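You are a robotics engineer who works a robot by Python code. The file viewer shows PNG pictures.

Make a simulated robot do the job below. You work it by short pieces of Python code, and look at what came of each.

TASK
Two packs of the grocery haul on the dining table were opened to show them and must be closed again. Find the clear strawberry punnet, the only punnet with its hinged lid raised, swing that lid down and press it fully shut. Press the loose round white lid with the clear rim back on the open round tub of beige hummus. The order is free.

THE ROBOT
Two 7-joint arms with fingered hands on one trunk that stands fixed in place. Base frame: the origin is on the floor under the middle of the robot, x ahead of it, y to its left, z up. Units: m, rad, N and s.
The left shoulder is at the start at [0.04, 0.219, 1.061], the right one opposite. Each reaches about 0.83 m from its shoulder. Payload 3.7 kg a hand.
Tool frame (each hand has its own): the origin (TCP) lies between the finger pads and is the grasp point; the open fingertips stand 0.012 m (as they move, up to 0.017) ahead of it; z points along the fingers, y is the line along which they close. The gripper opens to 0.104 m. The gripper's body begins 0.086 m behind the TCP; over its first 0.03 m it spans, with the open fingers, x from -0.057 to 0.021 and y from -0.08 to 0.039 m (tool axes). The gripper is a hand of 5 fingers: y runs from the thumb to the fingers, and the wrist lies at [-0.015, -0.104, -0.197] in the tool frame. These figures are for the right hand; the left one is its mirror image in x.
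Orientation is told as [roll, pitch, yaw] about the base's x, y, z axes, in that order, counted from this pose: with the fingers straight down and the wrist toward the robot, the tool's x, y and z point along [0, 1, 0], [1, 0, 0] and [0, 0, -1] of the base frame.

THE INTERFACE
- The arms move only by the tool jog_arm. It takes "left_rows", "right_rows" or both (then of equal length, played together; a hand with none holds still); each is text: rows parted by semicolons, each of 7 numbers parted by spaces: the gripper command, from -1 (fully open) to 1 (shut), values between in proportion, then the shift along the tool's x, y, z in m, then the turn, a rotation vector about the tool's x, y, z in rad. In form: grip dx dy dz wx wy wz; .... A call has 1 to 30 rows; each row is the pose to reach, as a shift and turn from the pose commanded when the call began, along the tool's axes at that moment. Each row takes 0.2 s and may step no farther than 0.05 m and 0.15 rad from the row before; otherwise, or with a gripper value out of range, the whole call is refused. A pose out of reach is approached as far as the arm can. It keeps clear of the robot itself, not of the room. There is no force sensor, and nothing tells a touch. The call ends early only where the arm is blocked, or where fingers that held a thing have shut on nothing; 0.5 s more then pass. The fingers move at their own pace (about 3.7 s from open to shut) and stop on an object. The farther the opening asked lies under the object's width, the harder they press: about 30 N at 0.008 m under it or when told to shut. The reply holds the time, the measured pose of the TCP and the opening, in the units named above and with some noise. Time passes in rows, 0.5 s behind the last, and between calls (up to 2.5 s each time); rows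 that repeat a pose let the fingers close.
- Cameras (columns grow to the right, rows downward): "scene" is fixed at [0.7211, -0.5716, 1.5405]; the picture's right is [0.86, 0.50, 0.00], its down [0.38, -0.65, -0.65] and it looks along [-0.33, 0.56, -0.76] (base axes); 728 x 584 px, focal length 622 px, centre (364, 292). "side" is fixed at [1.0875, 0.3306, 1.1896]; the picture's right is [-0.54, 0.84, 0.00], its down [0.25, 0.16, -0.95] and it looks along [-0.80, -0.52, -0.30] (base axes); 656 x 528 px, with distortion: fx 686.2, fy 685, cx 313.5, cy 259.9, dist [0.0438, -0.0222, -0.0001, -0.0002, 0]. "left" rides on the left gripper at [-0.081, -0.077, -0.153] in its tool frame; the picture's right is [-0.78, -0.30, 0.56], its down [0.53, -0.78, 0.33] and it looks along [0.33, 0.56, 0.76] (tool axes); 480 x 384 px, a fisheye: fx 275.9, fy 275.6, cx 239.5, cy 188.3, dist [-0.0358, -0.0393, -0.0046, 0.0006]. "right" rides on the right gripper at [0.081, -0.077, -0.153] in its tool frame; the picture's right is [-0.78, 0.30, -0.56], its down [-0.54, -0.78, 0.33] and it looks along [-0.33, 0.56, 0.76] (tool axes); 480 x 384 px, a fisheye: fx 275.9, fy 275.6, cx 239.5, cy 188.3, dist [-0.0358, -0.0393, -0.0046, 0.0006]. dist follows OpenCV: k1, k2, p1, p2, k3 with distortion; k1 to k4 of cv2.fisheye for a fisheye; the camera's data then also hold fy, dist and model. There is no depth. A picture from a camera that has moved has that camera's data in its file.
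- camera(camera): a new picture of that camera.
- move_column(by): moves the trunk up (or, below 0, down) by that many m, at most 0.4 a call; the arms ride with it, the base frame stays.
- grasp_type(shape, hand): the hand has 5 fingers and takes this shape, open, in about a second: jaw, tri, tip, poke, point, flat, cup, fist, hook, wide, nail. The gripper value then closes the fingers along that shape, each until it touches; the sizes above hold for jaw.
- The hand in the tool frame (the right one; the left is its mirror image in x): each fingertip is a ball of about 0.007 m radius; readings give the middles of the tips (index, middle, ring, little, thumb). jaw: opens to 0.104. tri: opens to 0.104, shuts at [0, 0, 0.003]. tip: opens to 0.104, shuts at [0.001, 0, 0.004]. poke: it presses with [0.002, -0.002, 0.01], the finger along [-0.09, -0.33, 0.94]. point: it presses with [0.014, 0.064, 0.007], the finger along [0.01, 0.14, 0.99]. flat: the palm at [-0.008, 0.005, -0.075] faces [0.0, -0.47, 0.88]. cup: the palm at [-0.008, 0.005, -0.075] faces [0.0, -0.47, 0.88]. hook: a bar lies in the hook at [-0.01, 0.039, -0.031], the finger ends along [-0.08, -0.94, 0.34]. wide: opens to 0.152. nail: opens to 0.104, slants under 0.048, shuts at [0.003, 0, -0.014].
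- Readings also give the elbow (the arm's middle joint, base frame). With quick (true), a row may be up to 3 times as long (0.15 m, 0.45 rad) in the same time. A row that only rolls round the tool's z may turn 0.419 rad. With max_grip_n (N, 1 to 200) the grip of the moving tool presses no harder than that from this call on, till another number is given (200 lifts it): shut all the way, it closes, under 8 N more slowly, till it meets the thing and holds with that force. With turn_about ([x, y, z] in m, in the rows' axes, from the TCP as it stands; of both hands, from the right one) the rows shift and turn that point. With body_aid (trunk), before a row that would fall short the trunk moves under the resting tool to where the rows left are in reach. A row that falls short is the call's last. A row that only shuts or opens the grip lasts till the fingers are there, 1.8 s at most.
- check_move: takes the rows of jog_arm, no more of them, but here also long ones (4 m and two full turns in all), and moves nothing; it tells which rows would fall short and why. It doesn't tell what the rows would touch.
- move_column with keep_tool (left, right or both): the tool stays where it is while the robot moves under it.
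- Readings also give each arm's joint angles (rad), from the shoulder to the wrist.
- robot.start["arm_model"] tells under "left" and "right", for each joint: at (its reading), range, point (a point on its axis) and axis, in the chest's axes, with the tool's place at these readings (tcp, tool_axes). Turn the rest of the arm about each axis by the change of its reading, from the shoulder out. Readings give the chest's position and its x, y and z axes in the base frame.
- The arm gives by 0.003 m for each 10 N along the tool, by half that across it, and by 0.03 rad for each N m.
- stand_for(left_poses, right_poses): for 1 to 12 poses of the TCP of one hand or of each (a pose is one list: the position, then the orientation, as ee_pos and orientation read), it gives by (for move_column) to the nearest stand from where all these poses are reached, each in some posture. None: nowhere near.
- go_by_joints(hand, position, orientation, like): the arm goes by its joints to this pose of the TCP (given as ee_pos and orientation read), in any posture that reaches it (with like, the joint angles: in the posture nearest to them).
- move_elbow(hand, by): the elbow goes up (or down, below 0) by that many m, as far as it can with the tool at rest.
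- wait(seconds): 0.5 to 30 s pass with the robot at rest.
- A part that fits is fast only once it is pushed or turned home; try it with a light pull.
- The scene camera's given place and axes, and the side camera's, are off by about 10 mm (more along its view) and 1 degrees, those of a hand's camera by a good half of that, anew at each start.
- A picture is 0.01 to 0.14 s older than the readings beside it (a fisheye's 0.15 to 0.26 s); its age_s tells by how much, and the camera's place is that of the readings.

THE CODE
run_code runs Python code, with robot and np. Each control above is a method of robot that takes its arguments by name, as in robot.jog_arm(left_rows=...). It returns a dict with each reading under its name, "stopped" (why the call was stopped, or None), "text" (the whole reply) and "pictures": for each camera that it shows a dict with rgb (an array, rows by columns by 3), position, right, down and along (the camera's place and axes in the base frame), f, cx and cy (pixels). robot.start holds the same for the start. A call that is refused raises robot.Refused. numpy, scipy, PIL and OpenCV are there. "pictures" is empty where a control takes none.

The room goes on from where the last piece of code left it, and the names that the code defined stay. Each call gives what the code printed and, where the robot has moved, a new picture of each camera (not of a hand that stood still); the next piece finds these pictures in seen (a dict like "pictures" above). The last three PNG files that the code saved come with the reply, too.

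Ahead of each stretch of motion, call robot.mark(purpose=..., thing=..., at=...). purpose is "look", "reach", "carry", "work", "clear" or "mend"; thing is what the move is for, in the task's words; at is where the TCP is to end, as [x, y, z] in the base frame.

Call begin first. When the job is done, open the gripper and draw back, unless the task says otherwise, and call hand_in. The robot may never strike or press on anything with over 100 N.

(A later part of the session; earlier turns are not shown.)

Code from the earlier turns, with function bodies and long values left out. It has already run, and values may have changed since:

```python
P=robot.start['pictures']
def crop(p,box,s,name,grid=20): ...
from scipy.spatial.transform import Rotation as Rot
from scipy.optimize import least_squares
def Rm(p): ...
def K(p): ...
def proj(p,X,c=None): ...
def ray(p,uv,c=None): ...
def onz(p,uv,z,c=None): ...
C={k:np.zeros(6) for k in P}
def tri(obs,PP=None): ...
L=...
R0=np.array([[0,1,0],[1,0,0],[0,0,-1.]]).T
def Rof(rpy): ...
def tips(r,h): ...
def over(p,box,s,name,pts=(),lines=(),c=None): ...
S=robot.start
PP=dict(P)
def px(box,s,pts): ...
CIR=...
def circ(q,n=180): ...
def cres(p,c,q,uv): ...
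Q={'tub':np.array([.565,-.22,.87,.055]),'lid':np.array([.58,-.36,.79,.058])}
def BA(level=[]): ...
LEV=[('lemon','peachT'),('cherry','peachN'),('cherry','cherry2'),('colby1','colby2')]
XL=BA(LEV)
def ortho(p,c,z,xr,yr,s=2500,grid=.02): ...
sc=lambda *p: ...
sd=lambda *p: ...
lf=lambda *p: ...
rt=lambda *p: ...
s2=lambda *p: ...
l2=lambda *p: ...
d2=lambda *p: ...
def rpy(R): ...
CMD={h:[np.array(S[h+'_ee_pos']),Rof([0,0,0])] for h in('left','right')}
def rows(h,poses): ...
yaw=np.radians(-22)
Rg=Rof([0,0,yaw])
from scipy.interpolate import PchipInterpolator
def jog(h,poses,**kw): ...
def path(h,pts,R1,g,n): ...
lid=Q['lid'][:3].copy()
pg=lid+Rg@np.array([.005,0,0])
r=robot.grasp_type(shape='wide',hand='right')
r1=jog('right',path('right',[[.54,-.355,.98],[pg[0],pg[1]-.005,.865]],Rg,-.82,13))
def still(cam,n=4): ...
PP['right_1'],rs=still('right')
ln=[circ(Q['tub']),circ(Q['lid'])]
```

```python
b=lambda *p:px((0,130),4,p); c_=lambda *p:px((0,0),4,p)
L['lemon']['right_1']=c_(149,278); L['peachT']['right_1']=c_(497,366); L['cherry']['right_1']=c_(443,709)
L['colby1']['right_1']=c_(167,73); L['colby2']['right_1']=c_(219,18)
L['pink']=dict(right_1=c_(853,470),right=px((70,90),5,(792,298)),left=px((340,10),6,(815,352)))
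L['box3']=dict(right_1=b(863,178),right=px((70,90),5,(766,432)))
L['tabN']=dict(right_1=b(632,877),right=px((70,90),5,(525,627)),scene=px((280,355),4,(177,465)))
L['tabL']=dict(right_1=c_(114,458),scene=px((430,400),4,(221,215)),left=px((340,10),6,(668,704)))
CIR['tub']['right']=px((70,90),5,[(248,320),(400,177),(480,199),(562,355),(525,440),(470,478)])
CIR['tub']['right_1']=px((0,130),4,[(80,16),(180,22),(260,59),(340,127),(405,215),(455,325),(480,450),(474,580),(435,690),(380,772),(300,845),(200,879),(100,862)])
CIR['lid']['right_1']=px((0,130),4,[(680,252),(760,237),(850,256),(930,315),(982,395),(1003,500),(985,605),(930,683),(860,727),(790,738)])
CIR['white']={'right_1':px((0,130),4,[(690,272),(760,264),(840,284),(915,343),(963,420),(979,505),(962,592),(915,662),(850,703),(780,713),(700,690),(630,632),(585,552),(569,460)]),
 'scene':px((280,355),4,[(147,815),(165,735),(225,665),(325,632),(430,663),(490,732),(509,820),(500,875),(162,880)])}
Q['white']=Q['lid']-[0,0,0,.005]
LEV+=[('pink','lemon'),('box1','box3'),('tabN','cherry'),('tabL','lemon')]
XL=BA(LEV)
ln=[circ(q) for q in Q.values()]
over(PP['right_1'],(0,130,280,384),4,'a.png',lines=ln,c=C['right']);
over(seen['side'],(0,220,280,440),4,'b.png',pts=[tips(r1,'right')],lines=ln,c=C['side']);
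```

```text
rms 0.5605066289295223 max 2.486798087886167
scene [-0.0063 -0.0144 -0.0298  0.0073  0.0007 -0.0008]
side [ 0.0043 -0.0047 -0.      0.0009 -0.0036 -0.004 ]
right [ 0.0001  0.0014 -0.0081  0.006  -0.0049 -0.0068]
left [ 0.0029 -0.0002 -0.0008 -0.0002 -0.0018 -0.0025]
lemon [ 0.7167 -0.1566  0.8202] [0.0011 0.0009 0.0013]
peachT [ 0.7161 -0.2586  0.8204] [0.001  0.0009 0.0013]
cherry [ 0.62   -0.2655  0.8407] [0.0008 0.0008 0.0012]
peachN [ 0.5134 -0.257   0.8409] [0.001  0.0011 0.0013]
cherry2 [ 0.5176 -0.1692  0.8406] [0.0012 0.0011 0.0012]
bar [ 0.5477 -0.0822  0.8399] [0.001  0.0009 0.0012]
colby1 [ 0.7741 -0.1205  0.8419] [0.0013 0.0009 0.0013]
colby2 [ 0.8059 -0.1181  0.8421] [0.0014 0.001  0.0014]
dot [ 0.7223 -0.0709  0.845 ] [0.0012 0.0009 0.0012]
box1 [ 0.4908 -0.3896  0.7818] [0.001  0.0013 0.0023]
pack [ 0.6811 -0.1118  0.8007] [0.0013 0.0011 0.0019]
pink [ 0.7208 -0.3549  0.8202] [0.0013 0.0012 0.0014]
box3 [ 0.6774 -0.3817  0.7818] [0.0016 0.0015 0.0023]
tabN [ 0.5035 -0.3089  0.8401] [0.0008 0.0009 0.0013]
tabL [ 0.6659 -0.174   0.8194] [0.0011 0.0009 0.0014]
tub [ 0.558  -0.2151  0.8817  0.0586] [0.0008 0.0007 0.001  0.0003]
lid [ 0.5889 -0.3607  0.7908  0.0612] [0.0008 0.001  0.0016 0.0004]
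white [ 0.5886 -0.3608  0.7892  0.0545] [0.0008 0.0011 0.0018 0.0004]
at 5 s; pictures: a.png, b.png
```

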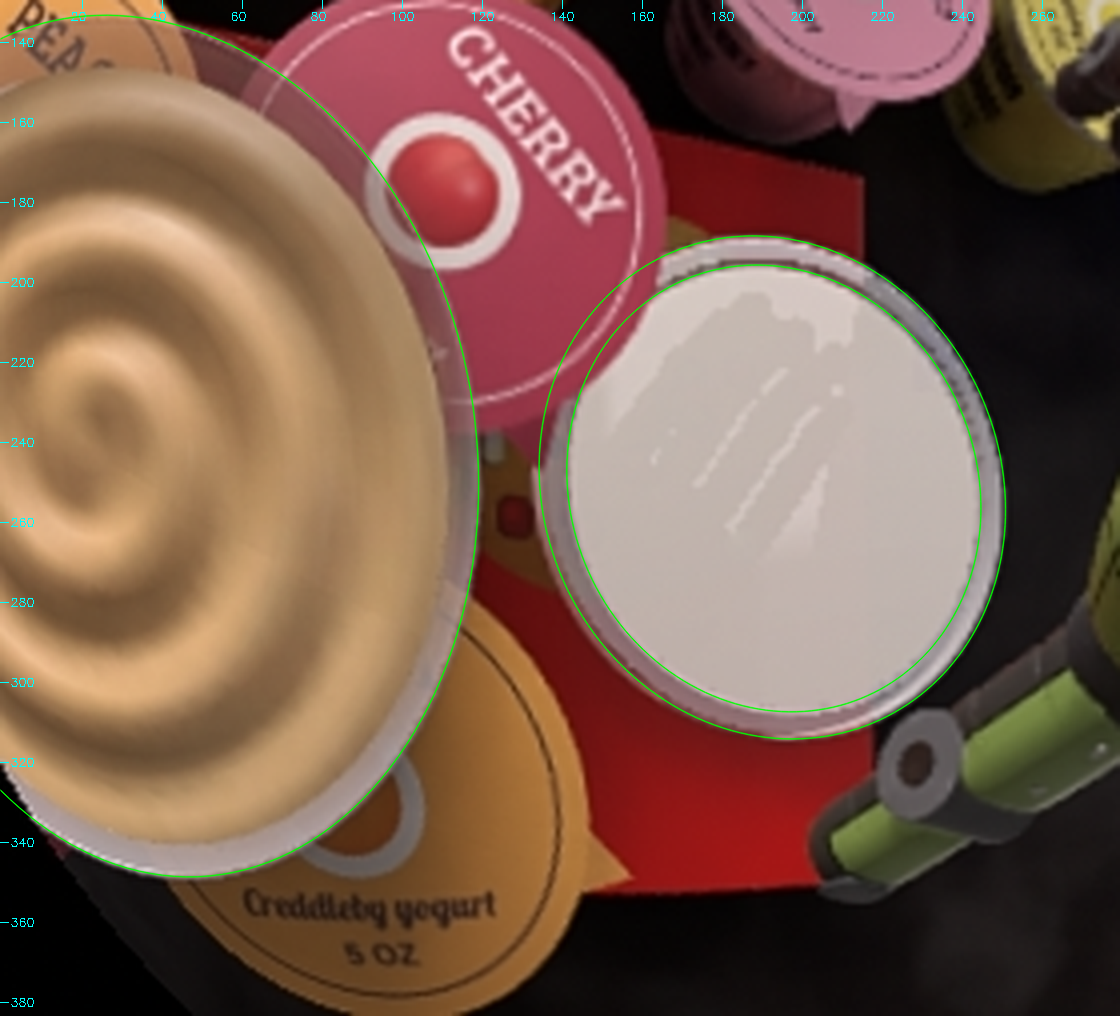

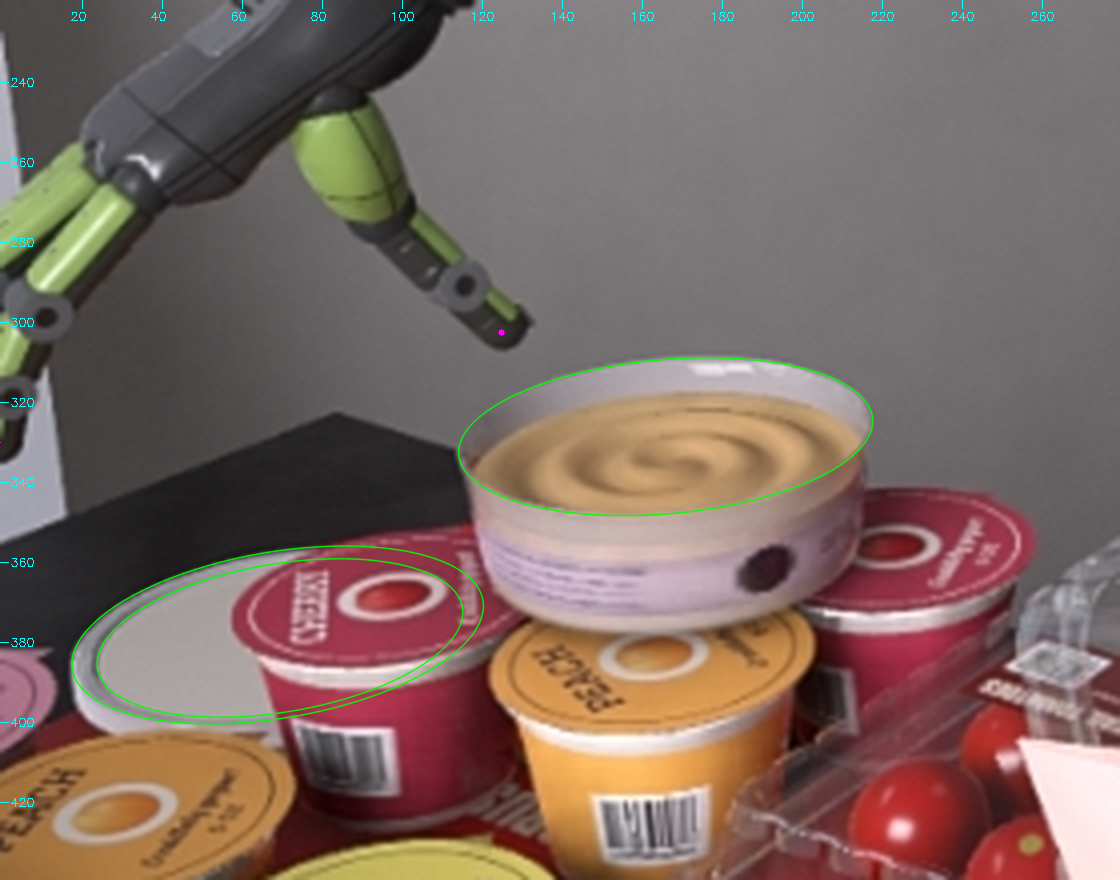

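```python
pg=np.array([.5888,-.3607,0])+Rg@np.array([.005,0,0])+[.001,-.0007,0]; pg[2]=.784
robot.mark(purpose='reach',thing='loose round white lid with the clear rim',at=pg.tolist())
r2=jog('right',path('right',[[pg[0],pg[1]-.002,.82],pg],Rg,-.76,6))
PP['right_2'],_=still('right')
over(PP['right_2'],(60,60,400,384),3,'a.png',pts=[tips(r2,'right')],lines=[circ(Q['lid']),circ(Q['white'])],c=C['right']);
over(seen['side'],(0,240,240,440),4,'b.png',pts=[tips(r2,'right')],c=C['side']);
```

```text
stopped: None
t: 6.2
right_ee_pos: [0.5902, -0.3558, 0.7847]
right_orientation: [0.001, 0.001, -0.378]
right_gripper_width: 0.1338
right_shape: wide
right_fingertips: [[0.0065, 0.0734, -0.0069], [-0.0108, 0.0733, -0.0045], [-0.028, 0.0747, -0.0087], [-0.0435, 0.0716, -0.0299], [0.0006, -0.0738, -0.0072]]
right_joint angles: [-1.094, 2.438, 0.496, 1.538, 1.189, -0.614, 1.499]
right_elbow: [0.2684, -0.4147, 1.1609]
right joints allow a turn about the tool's z of: [0.349, -0.349]
trunk travel left (down, up): [-0.299, 0.173]
chest position: [0.0024, -0.0009, 1.0594]
chest axes: [[1.0, 0.0, -0.0025], [0.0, 1.0, 0.0009], [0.0025, -0.0009, 1.0]]
cmd [ 0.5917 -0.3568  0.784 ] [ 0.     0.    -0.384]
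[[ 0.6608 -0.3769  0.7915]
 [ 0.6543 -0.3929  0.7891]
 [ 0.6493 -0.4094  0.7933]
 [ 0.6407 -0.4227  0.8145]
 [ 0.5218 -0.328   0.792 ]]
at 6 s; pictures: scene, right, side, a.png, b.png
```

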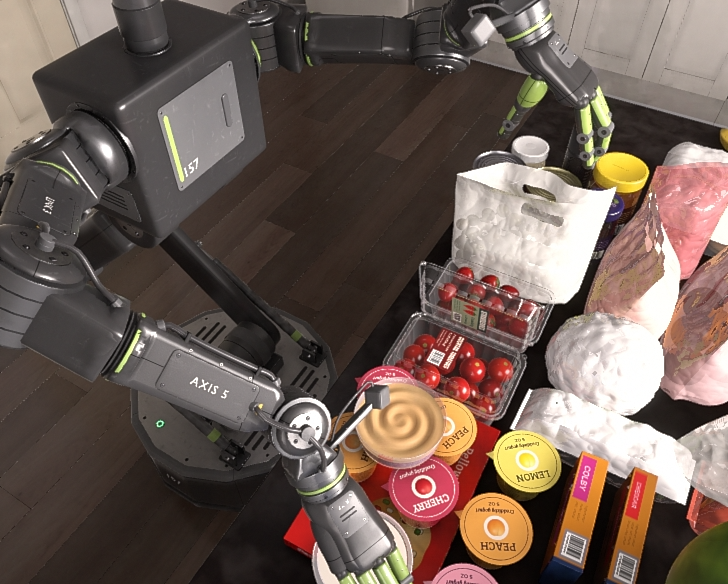

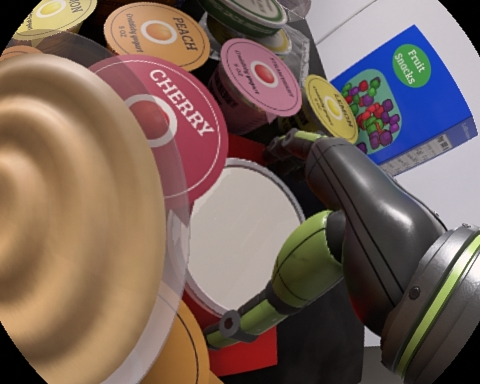

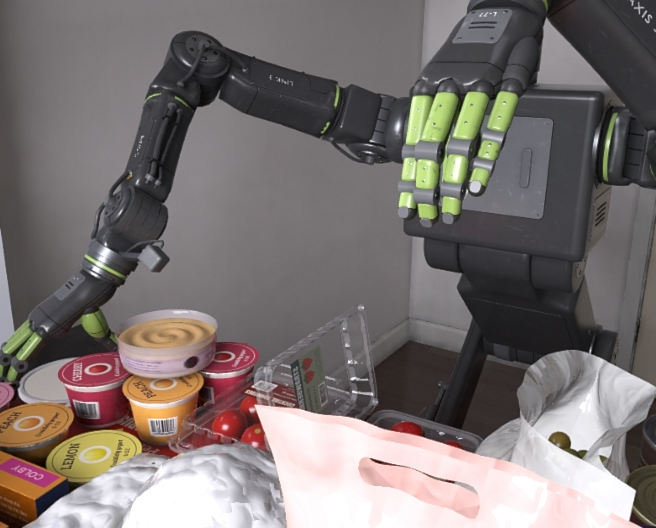

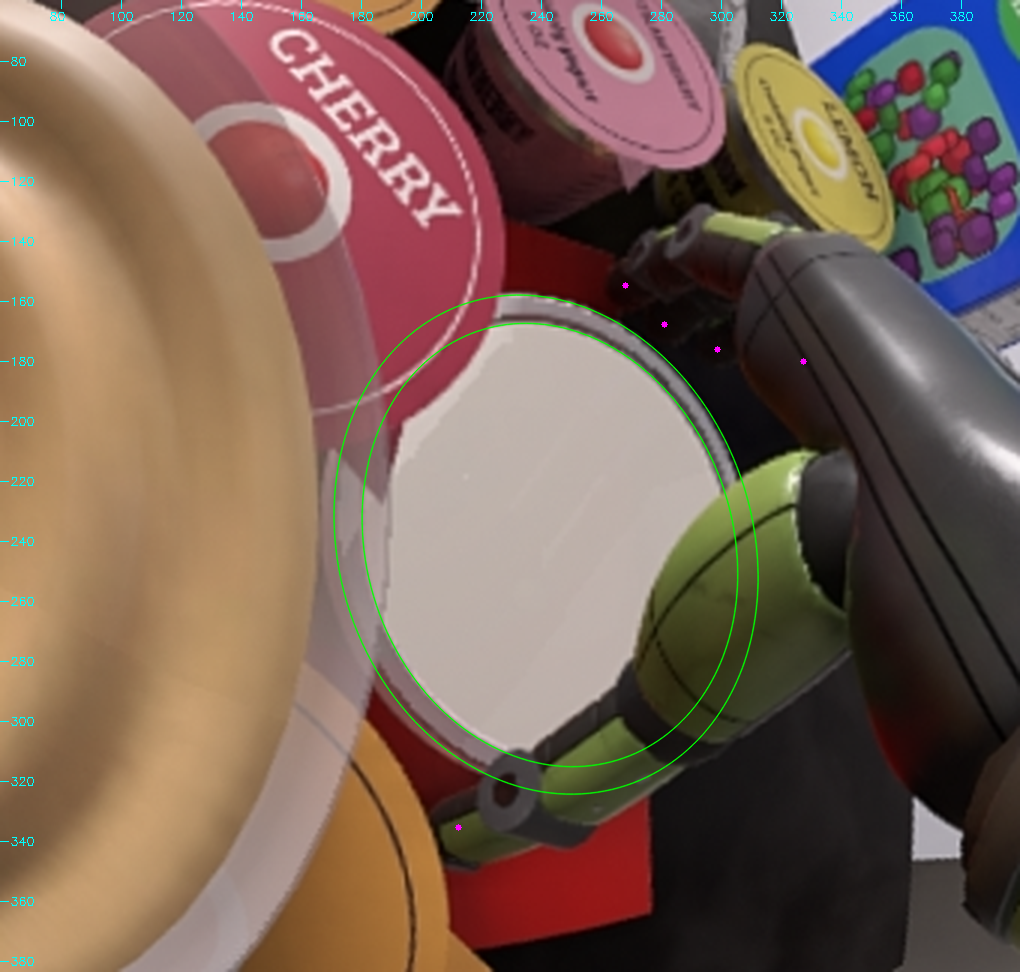

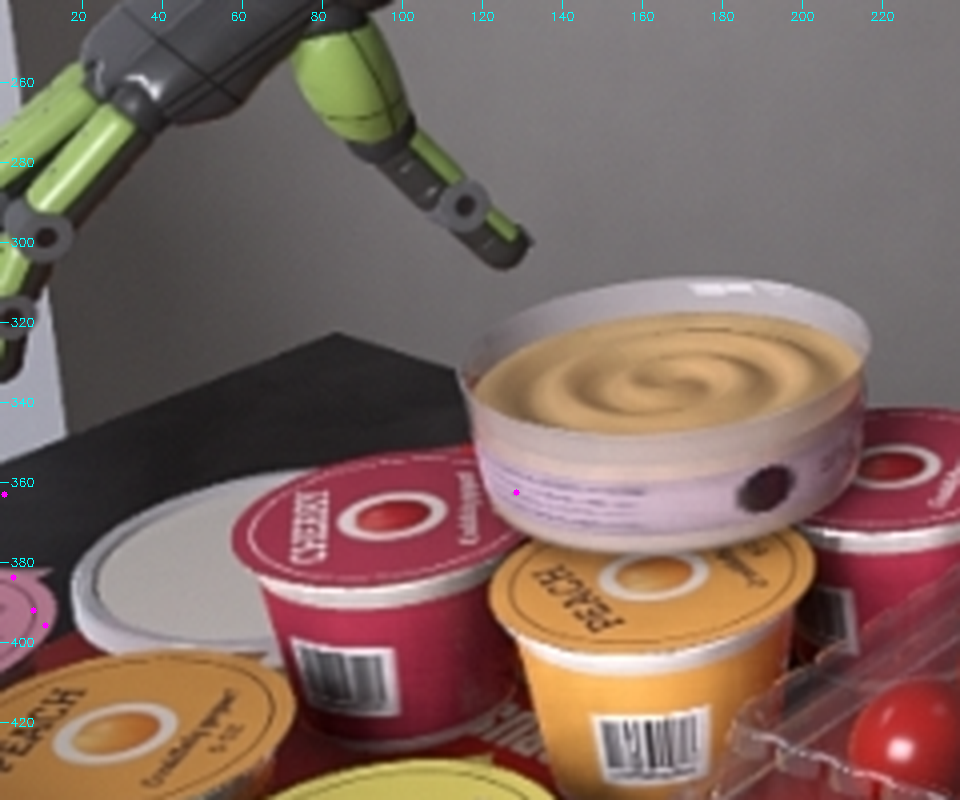

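```python
pg[2]=.782
robot.mark(purpose='reach',thing='loose round white lid with the clear rim',at=pg.tolist())
r3=jog('right',[(-.76,pg,Rg),(1,pg,Rg)],max_grip_n=12)
PP['right_3'],_=still('right'); sd3,_=still('side')
over(PP['right_3'],(120,100,380,384),4,'a.png',pts=[tips(r3,'right')],lines=[circ(Q['lid']),circ(Q['white'])],c=C['right']);
over(sd3,(0,290,160,440),6,'b.png',pts=[tips(r3,'right')],c=C['side']);
```

```text
stopped: None
t: 8.4
right_ee_pos: [0.5923, -0.3543, 0.7874]
right_orientation: [0.005, -0.006, -0.385]
right_gripper_width: 0.1115
right_shape: wide
right_fingertips: [[0.0064, 0.0639, 0.0012], [-0.0105, 0.0639, 0.0006], [-0.0277, 0.06, -0.0002], [-0.0428, 0.0553, -0.0177], [0.0008, -0.0672, -0.002]]
right_joint angles: [-1.093, 2.438, 0.499, 1.539, 1.175, -0.618, 1.518]
right_elbow: [0.2727, -0.4147, 1.1589]
right joints allow a turn about the tool's z of: [0.349, -0.349]
trunk travel left (down, up): [-0.299, 0.173]
chest position: [0.0024, -0.0011, 1.0597]
chest axes: [[1.0, 0.0, -0.0017], [0.0, 1.0, 0.0003], [0.0017, -0.0003, 1.0]]
cmd [ 0.5917 -0.3568  0.782 ] [ 0.     0.    -0.384]
[[ 0.6539 -0.3724  0.7866]
 [ 0.6476 -0.388   0.7871]
 [ 0.6375 -0.4025  0.7878]
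 [ 0.6273 -0.4148  0.8052]
 [ 0.5303 -0.3283  0.789 ]]
at 8 s; pictures: scene, right, side, a.png, b.png
```

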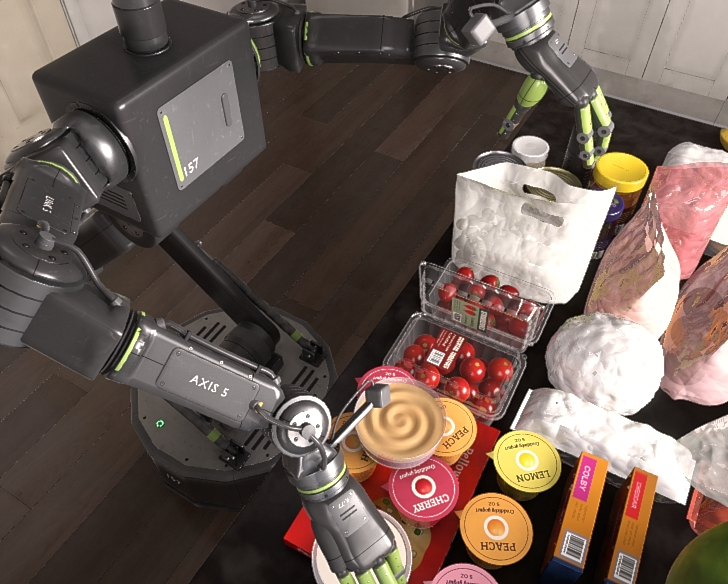

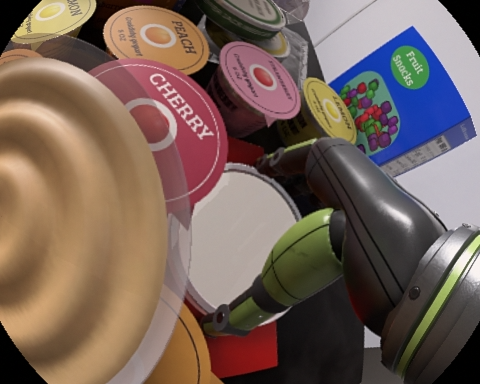

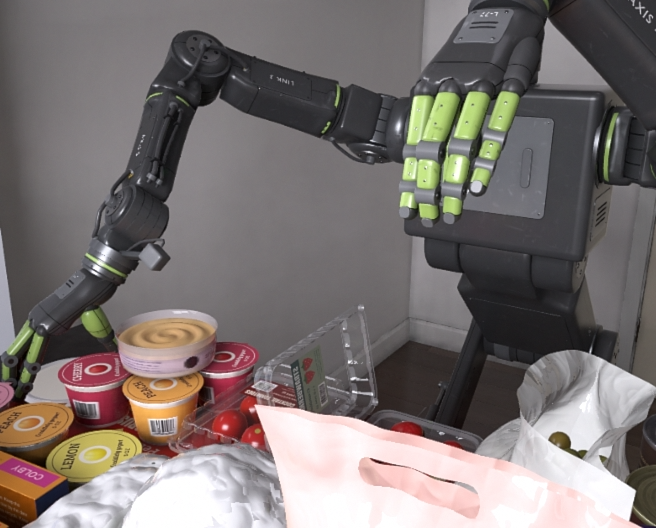

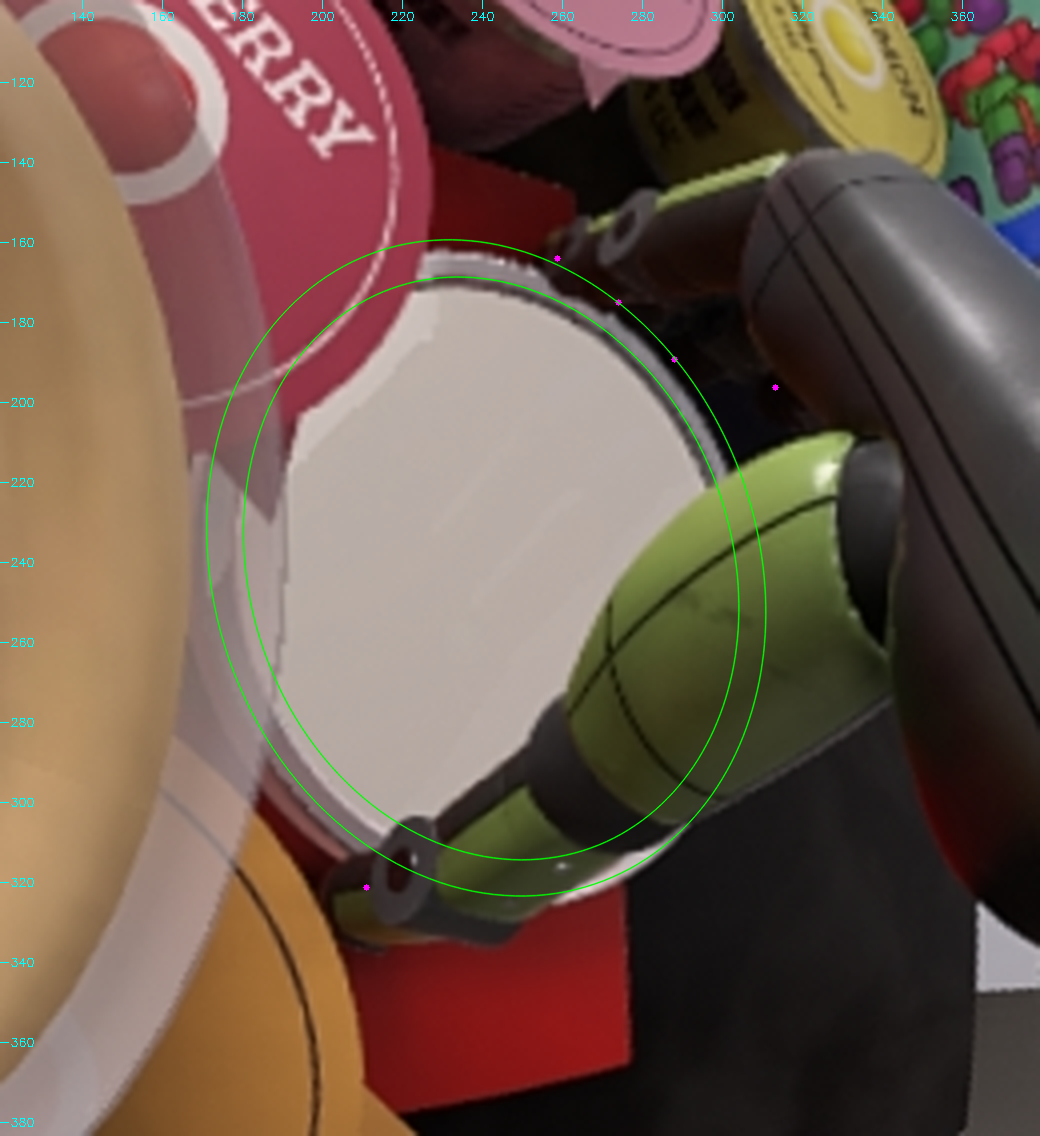

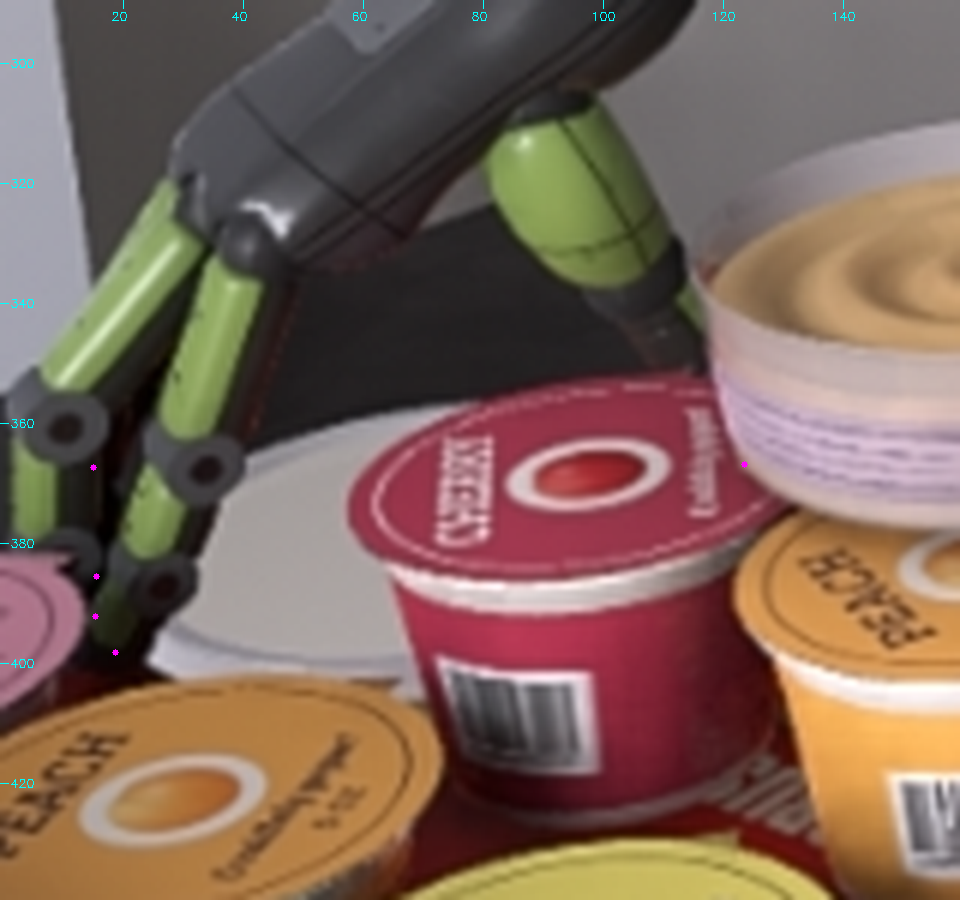

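```python
robot.mark(purpose='carry',thing='loose round white lid with the clear rim',at=[.562,-.211,.882])
ps=[pg+d for d in np.array([[0,0,.006],[-.001,-.004,.014],[-.004,-.013,.028],[-.006,-.017,.05],[-.008,-.016,.078],[-.011,-.009,.104],[-.014,.003,.122]])]
r4=jog('right',[(1,p,Rg) for p in ps])
PP['right_4'],_=still('right'); PP['side_4'],_=still('side'); PP['scene_4'],_=still('scene')
crop(PP['right_4'],(140,135,340,355),5,'a.png')
crop(PP['side_4'],(0,240,170,360),7,'b.png')
crop(PP['scene_4'],(280,450,440,584),7,'c.png')
```

```text
stopped: stopped in row 5 (right hand): the held thing left the tool; the commanded pose is now the measured one
t: 9.7
right_ee_pos: [0.5826, -0.3709, 0.8445]
right_orientation: [0.002, 0.004, -0.385]
right_gripper_width: 0.099
right_shape: wide
right_fingertips: [[0.0064, 0.0495, 0.0052], [-0.0106, 0.0511, 0.004], [-0.0281, 0.0536, 0.0005], [-0.0428, 0.0553, -0.0177], [-0.0004, -0.055, 0.0016]]
right_joint angles: [-0.925, 2.377, 0.476, 1.588, 1.34, -0.681, 1.321]
right_elbow: [0.2391, -0.43, 1.1895]
right joints allow a turn about the tool's z of: [0.873, -0.349]
trunk travel left (down, up): [-0.298, 0.173]
chest position: [0.0027, -0.0015, 1.0597]
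chest axes: [[1.0, 0.0, -0.0019], [0.0, 1.0, 0.0007], [0.0019, -0.0007, 1.0]]
stopped in row 5 (right hand): the held thing left the tool; the commanded pose is now the measured one
cmd [ 0.5777 -0.3538  0.904 ] [ 0.     0.    -0.384]
[[ 0.6309 -0.3835  0.8391]
 [ 0.626  -0.3999  0.8403]
 [ 0.6217 -0.4171  0.8437]
 [ 0.6178 -0.4314  0.8619]
 [ 0.5315 -0.3506  0.8431]]
at 10 s; pictures: scene, right, side, a.png, b.png, c.png
```

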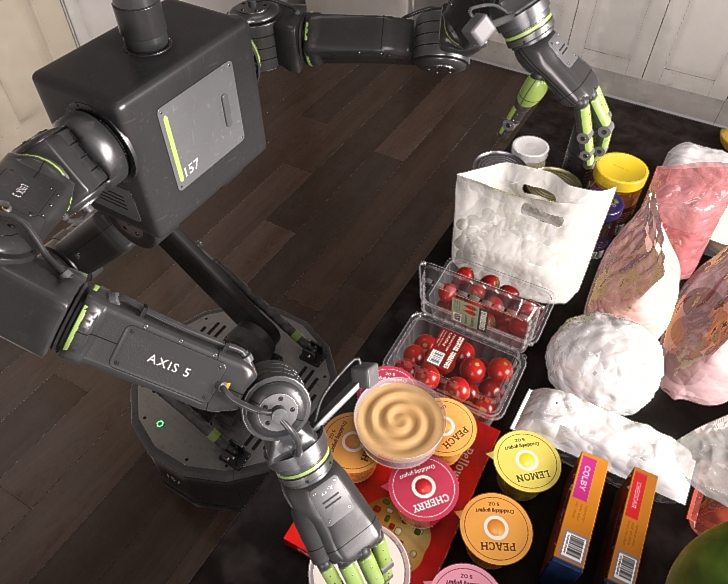

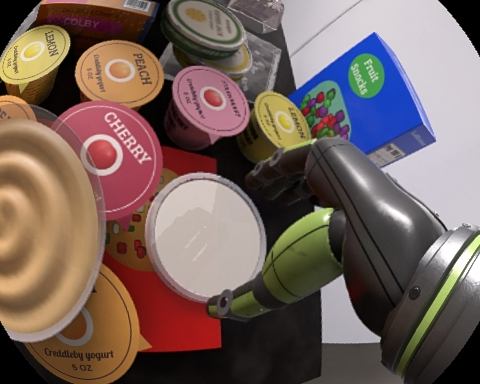

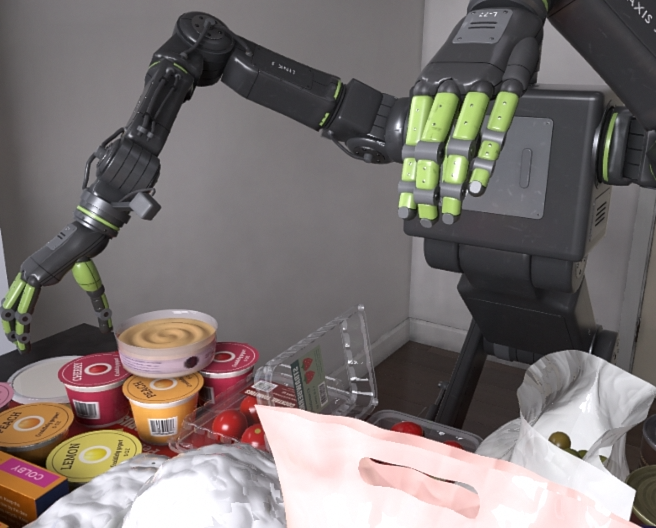

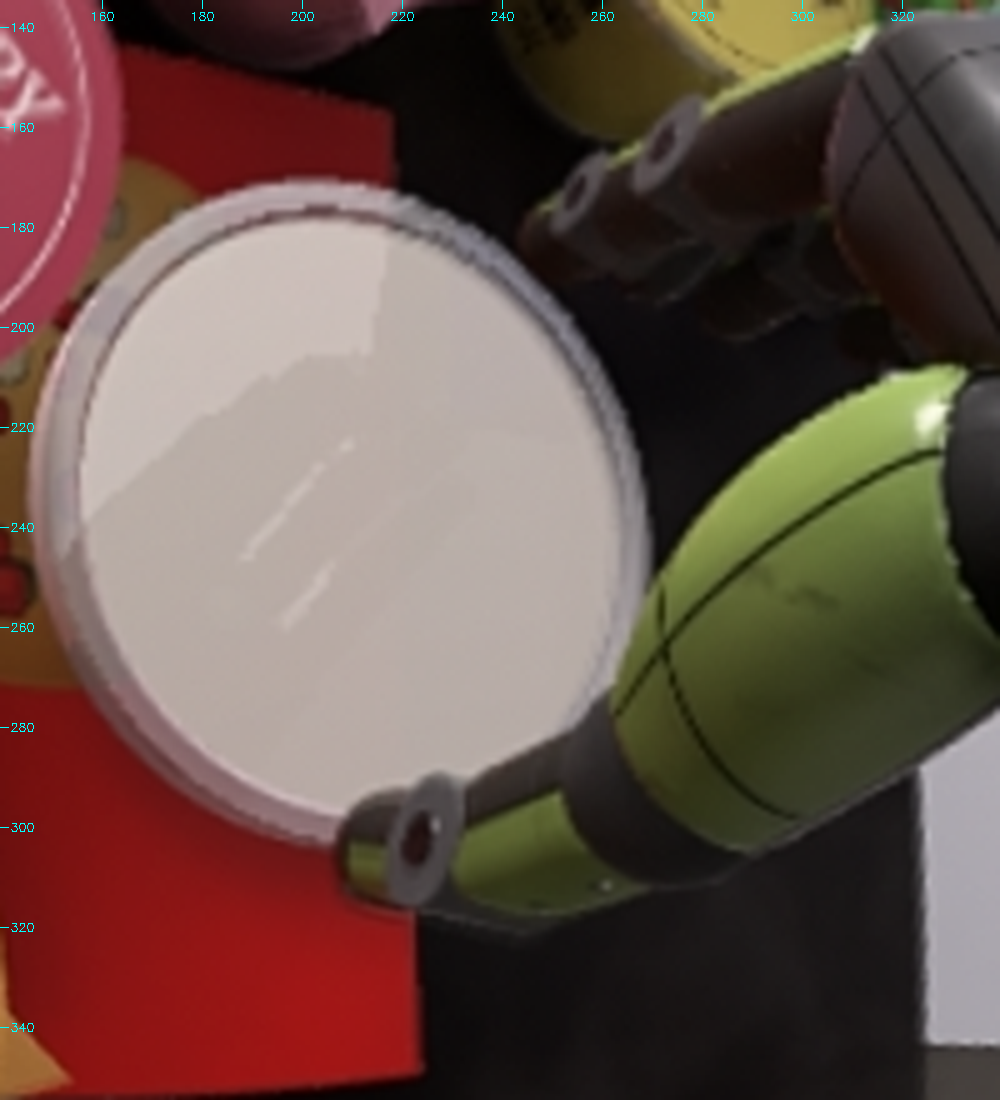

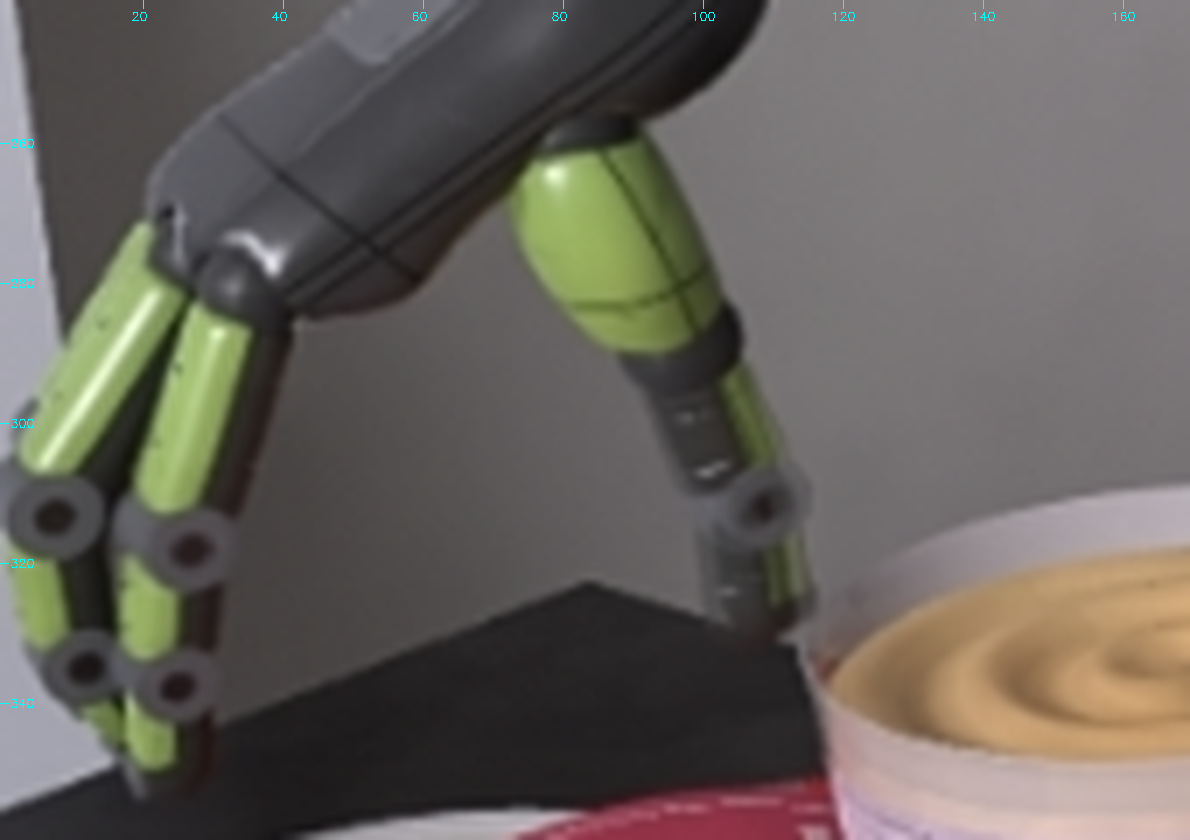

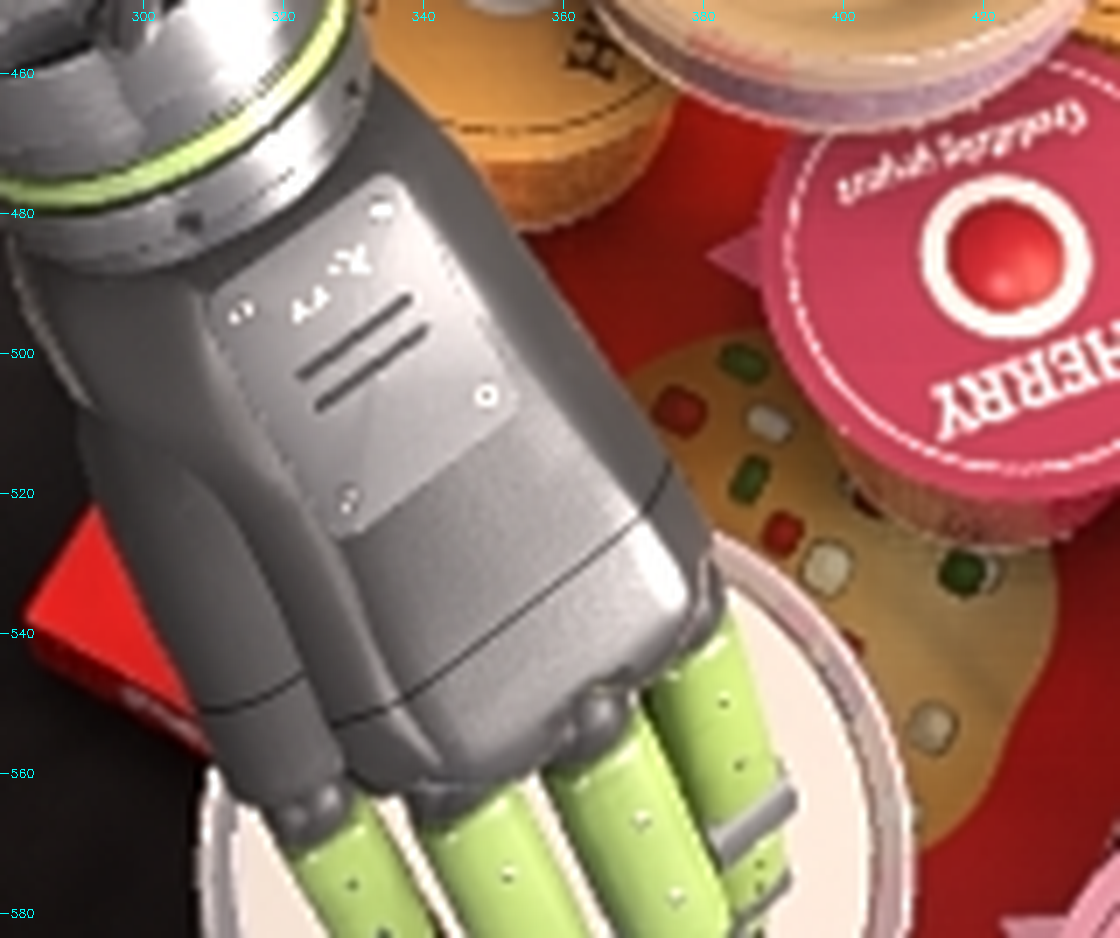

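```python
CMD['right']=[np.array(r4['right_ee_pos']),Rof(r4['right_orientation'])]
def jog(h,poses,**kw):
    r=robot.jog_arm(**{h+'_rows':rows(h,poses)},**kw)
    CMD[h]=[np.array(poses[-1][1],float),poses[-1][2]]
    if r['stopped']: CMD[h]=[np.array(r[h+'_ee_pos']),Rof(r[h+'_orientation'])]
    print('stopped:',r['stopped'])
    print('\n'.join(l for l in r['text'].split('\n') if not l.startswith(('left' if h=='right' else 'right','chest','trunk'))))
    print('cmd',CMD[h][0],rpy(CMD[h][1])); print(tips(r,h))
    return r
def intool(p,c,r,uv,x,h='right'):
    t,d=ray(p,uv,c); R=Rof(r[h+'_orientation']); t=R.T@(t-r[h+'_ee_pos']); d=R.T@d[0]; return t+d*(x-t[0])/d[0]
for n,p,r,uv in [('start',P['right'],S,(221.7,300.5)),('r1',PP['right_1'],r1,(228.5,320)),('r2',PP['right_2'],r2,(228.5,322.8)),('r3',PP['right_3'],r3,(219.3,316.5)),('r4',PP['right_4'],r4,(223,302.6))]:
    J=intool(p,C['right'],r,uv,.009); T=np.array(r['right_fingertips'][4]); d=T-J
    print(n,'thumb',J,T,np.degrees(np.arctan2(-d[1],d[2])),np.hypot(d[1],d[2]))
for n,p,r,uvs in [('r3',sd3,r3,px((0,290),6,[(245,255),(207,467),(165,587),(120,648)])),('r4',PP['side_4'],r4,px((0,240),7,[(235,290),(192,550),(178,688),(168,770)]))]:
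    J=np.array([intool(p,C['side'],r,uv,x) for uv,x in zip(uvs,(.012,.018,.016,.006))]); d=np.diff(J,axis=0)
    print(n,'index',J,np.degrees(np.arctan2(d[:,1],d[:,2])))
def fitc(p,c,uv,z):
    X=onz(p,uv,z,c); s=least_squares(lambda q:np.linalg.norm(X[:,:2]-q[:2],axis=1)-q[2],[*X[:,:2].mean(0),.05]); return s.x,np.std(s.fun)
w=px((140,135),5,[(78,470),(110,345),(190,255),(310,217),(420,245),(520,320),(595,430),(622,550),(605,660),(270,805),(170,720),(103,600)])
print(fitc(PP['right_4'],C['right'],w,.7892))
print(onz(PP['right_4'],px((140,135),5,[(392,113),(424,1072)]),.7805,C['right']))
```

```text
start thumb [ 0.009  -0.0535 -0.019 ] [-0.0007 -0.0591  0.0021] 14.952340106321413 0.021890096206191267
r1 thumb [ 0.009  -0.0643 -0.0343] [-0.0002 -0.0764 -0.0085] 25.039763658646397 0.028481125117118925
r2 thumb [ 0.009  -0.0659 -0.0342] [ 0.0006 -0.0738 -0.0072] 16.250231877157848 0.02810995843330301
r3 thumb [ 0.009  -0.0653 -0.0247] [ 0.0008 -0.0672 -0.002 ] 4.755409542016435 0.022729450251617135
r4 thumb [ 0.009  -0.0562 -0.024 ] [-0.0004 -0.055   0.0016] -2.6161600226468362 0.025619661996545997
r3 index [[ 0.012   0.0322 -0.0793]
 [ 0.018   0.045  -0.0389]
 [ 0.016   0.055  -0.0147]
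 [ 0.006   0.0628  0.0008]] [17.5847 22.2764 26.8297]
r4 index [[ 0.012   0.0314 -0.0811]
 [ 0.018   0.0447 -0.0386]
 [ 0.016   0.0494 -0.0135]
 [ 0.006   0.0509  0.0052]] [17.3496 10.6723  4.6929]
(array([ 0.5921, -0.379 ,  0.0561]), np.float64(0.0008749668752711377))
[[ 0.6805 -0.3852  0.7805]
 [ 0.4866 -0.394   0.7805]]
at 10 s; pictures: none, as the robot has not moved
```

```python
print(robot.check_move(right_rows='0 0 0 0 0 0 0')['text'])
print(PP['right_4']['position'],seen['right']['position'])
PP['right_5'],_=still('right'); print(PP['right_5']['position'])
PP['side_5'],_=still('side')
over(PP['right_5'],(100,135,340,365),5,'a.png',pts=[XL['box1'],XL['box3'],XL['tabN'],XL['cherry']],c=C['right'])
over(PP['side_5'],(0,240,170,420),6,'b.png',pts=[tips(r4,'right')],c=C['side']);
```

```text
every row is in reach
right fingertips at the last pose, as now bent (base frame): [[0.6, -0.372, 0.839], [0.594, -0.388, 0.839], [0.591, -0.404, 0.843], [0.591, -0.42, 0.855], [0.558, -0.361, 0.84]]
[ 0.5407 -0.2667  0.9976] [ 0.5429 -0.2678  0.9974]
[ 0.5427 -0.2676  0.9976]
at 12 s; pictures: scene, right, side, a.png, b.png
```

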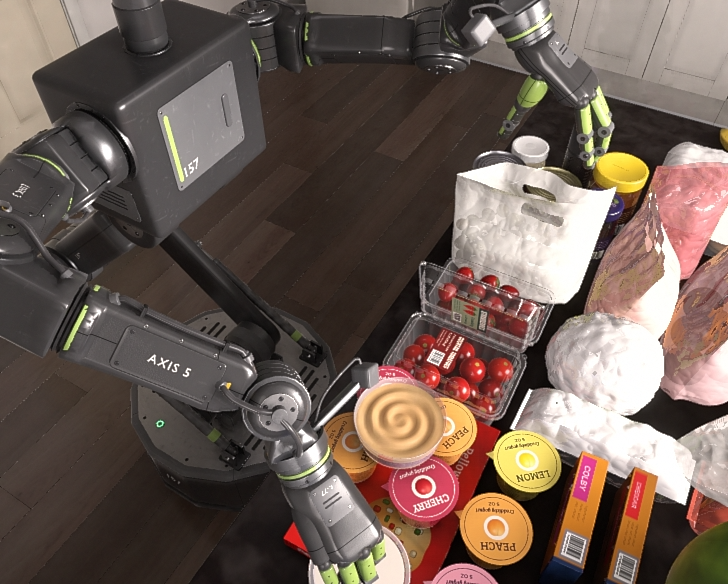

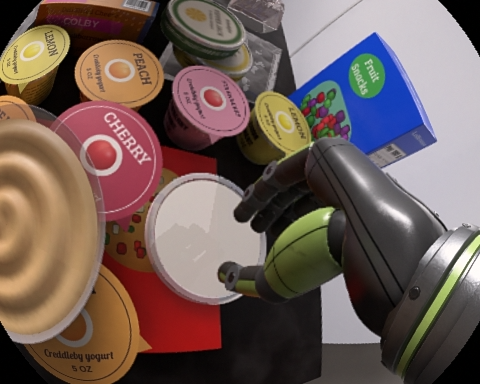

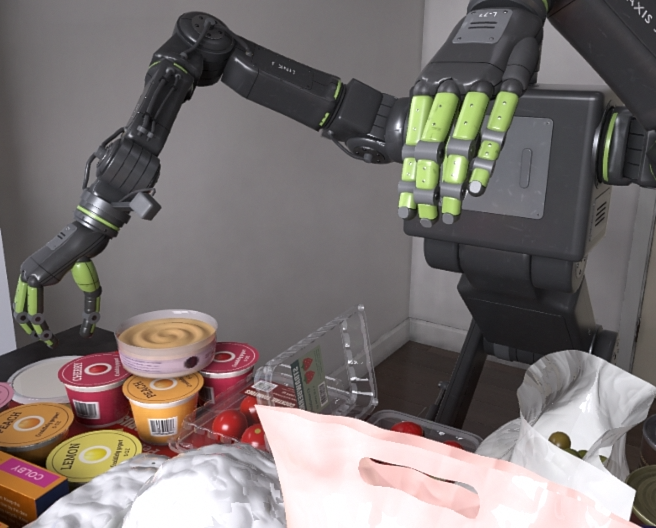

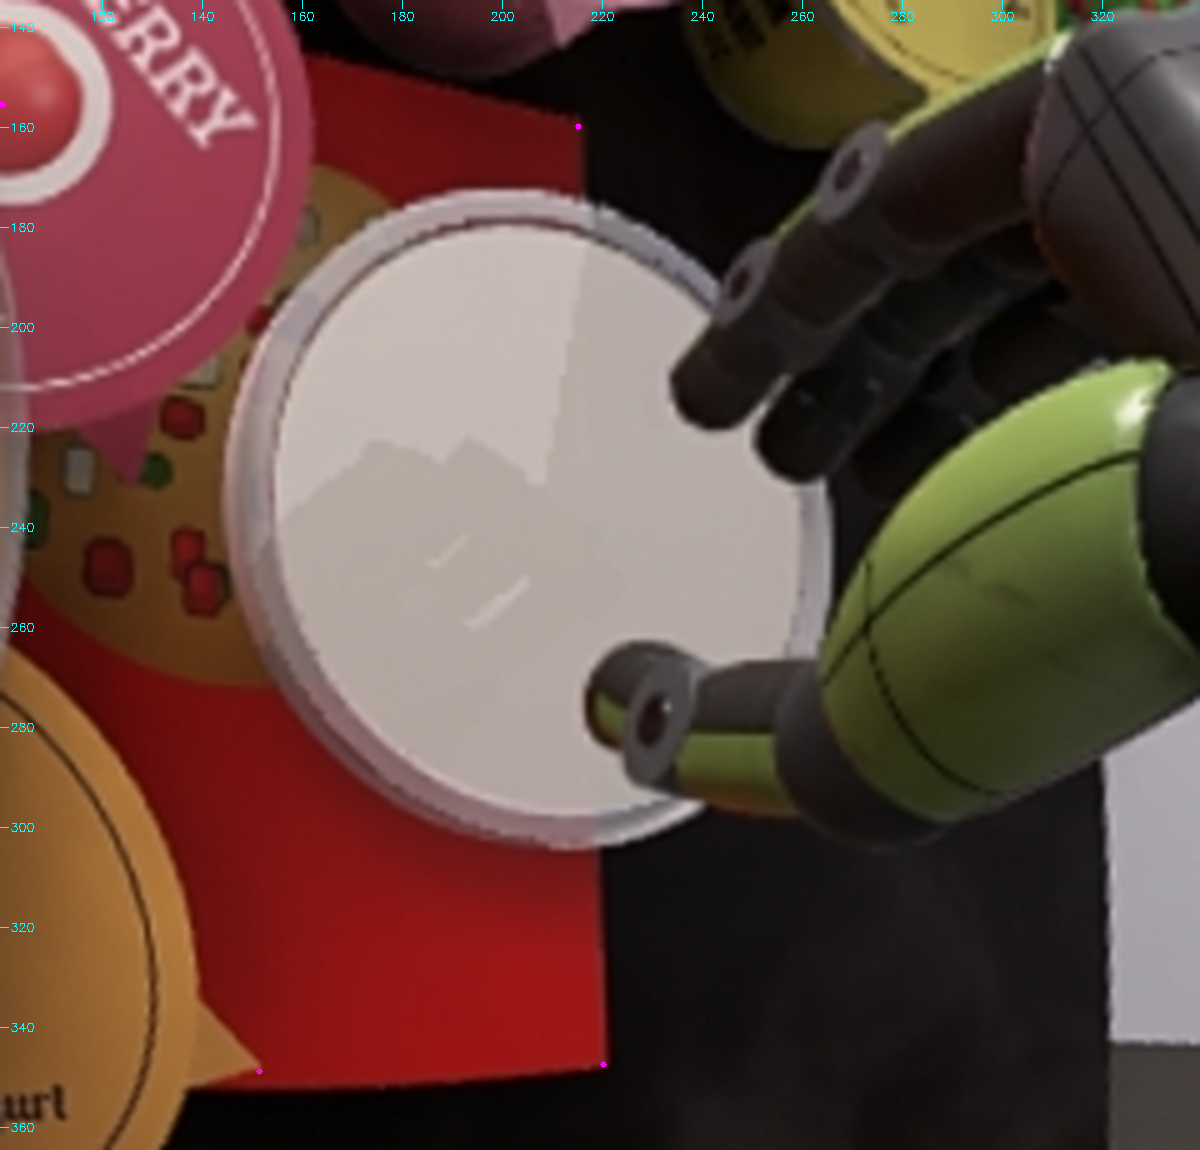

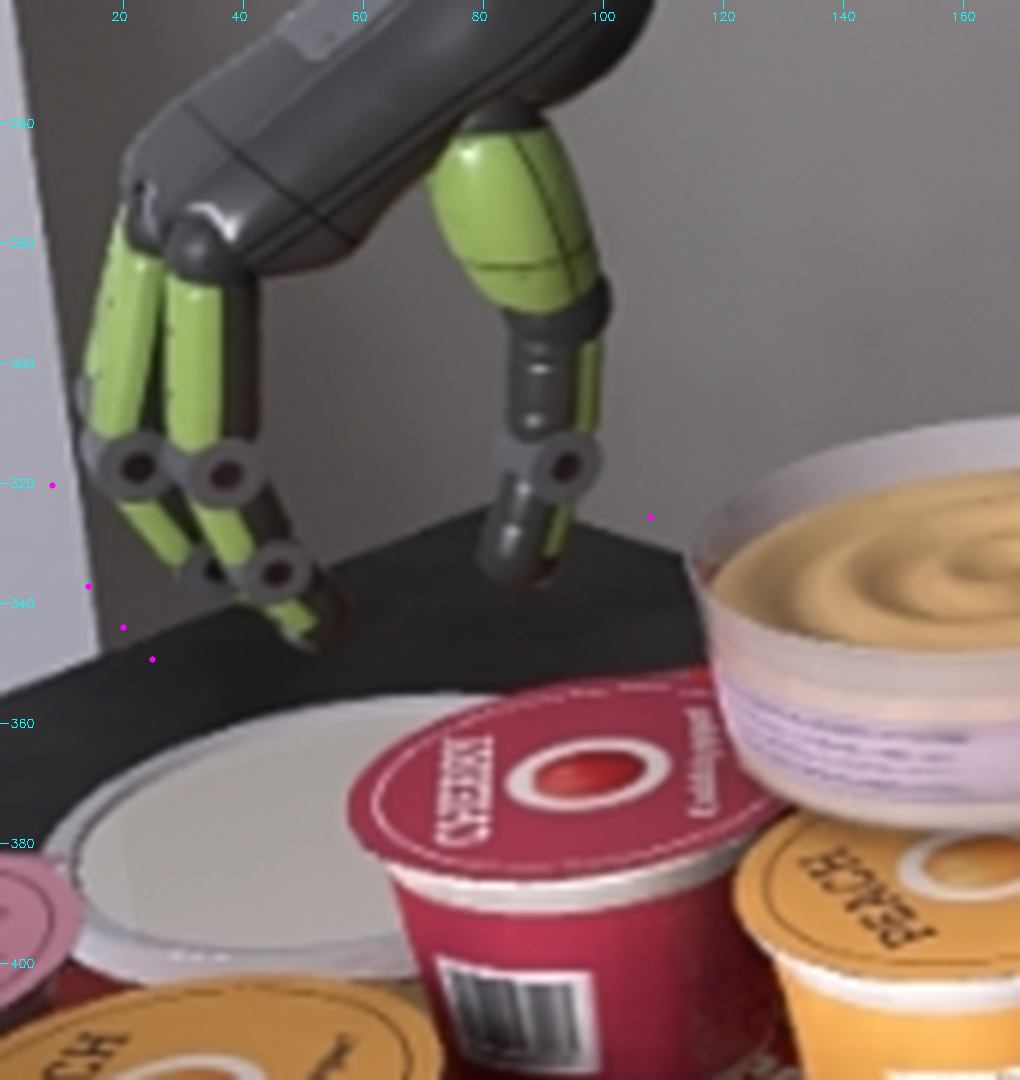

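```python
e=lambda *p:px((100,135),5,p)
w=e((273,480),(300,360),(380,268),(505,224),(620,255),(700,312),(800,540),(793,640),(660,800),(570,816),(470,797),(370,730),(300,615))
f,_s=fitc(PP['right_5'],C['right'],w,.7892); print(f,_s)
for z in (.786,.788,.790,.792): print(z,fitc(PP['right_5'],C['right'],w,z), fitc(PP['side_5'],C['side'],px((0,240),6,[(75,865),(110,808),(200,750),(300,722),(420,711),(110,915),(200,943),(320,949),(400,941)]),z))
crop(PP['right_5'],(135,225,245,315),10,'a.png')
crop(PP['side_5'],(0,345,100,415),11,'b.png')
crop(P['side'],(0,345,100,415),11,'c.png')
```

```text
[ 0.5936 -0.3769  0.0545] 0.0005458758357341249
0.786 (array([ 0.5945, -0.3786,  0.0553]), np.float64(0.00055402982433253)) (array([ 0.5889, -0.38  ,  0.0572]), np.float64(0.0014853572237690015))
0.788 (array([ 0.5939, -0.3775,  0.0548]), np.float64(0.0005489335814585301)) (array([ 0.5913, -0.3765,  0.0569]), np.float64(0.001478078412486726))
0.79 (array([ 0.5934, -0.3765,  0.0543]), np.float64(0.0005438373385845248)) (array([ 0.5937, -0.373 ,  0.0567]), np.float64(0.0014707996012044435))
0.792 (array([ 0.5929, -0.3754,  0.0538]), np.float64(0.0005387410957105216)) (array([ 0.5961, -0.3695,  0.0564]), np.float64(0.001463520789922153))
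at 12 s; pictures: a.png, b.png, c.png
```

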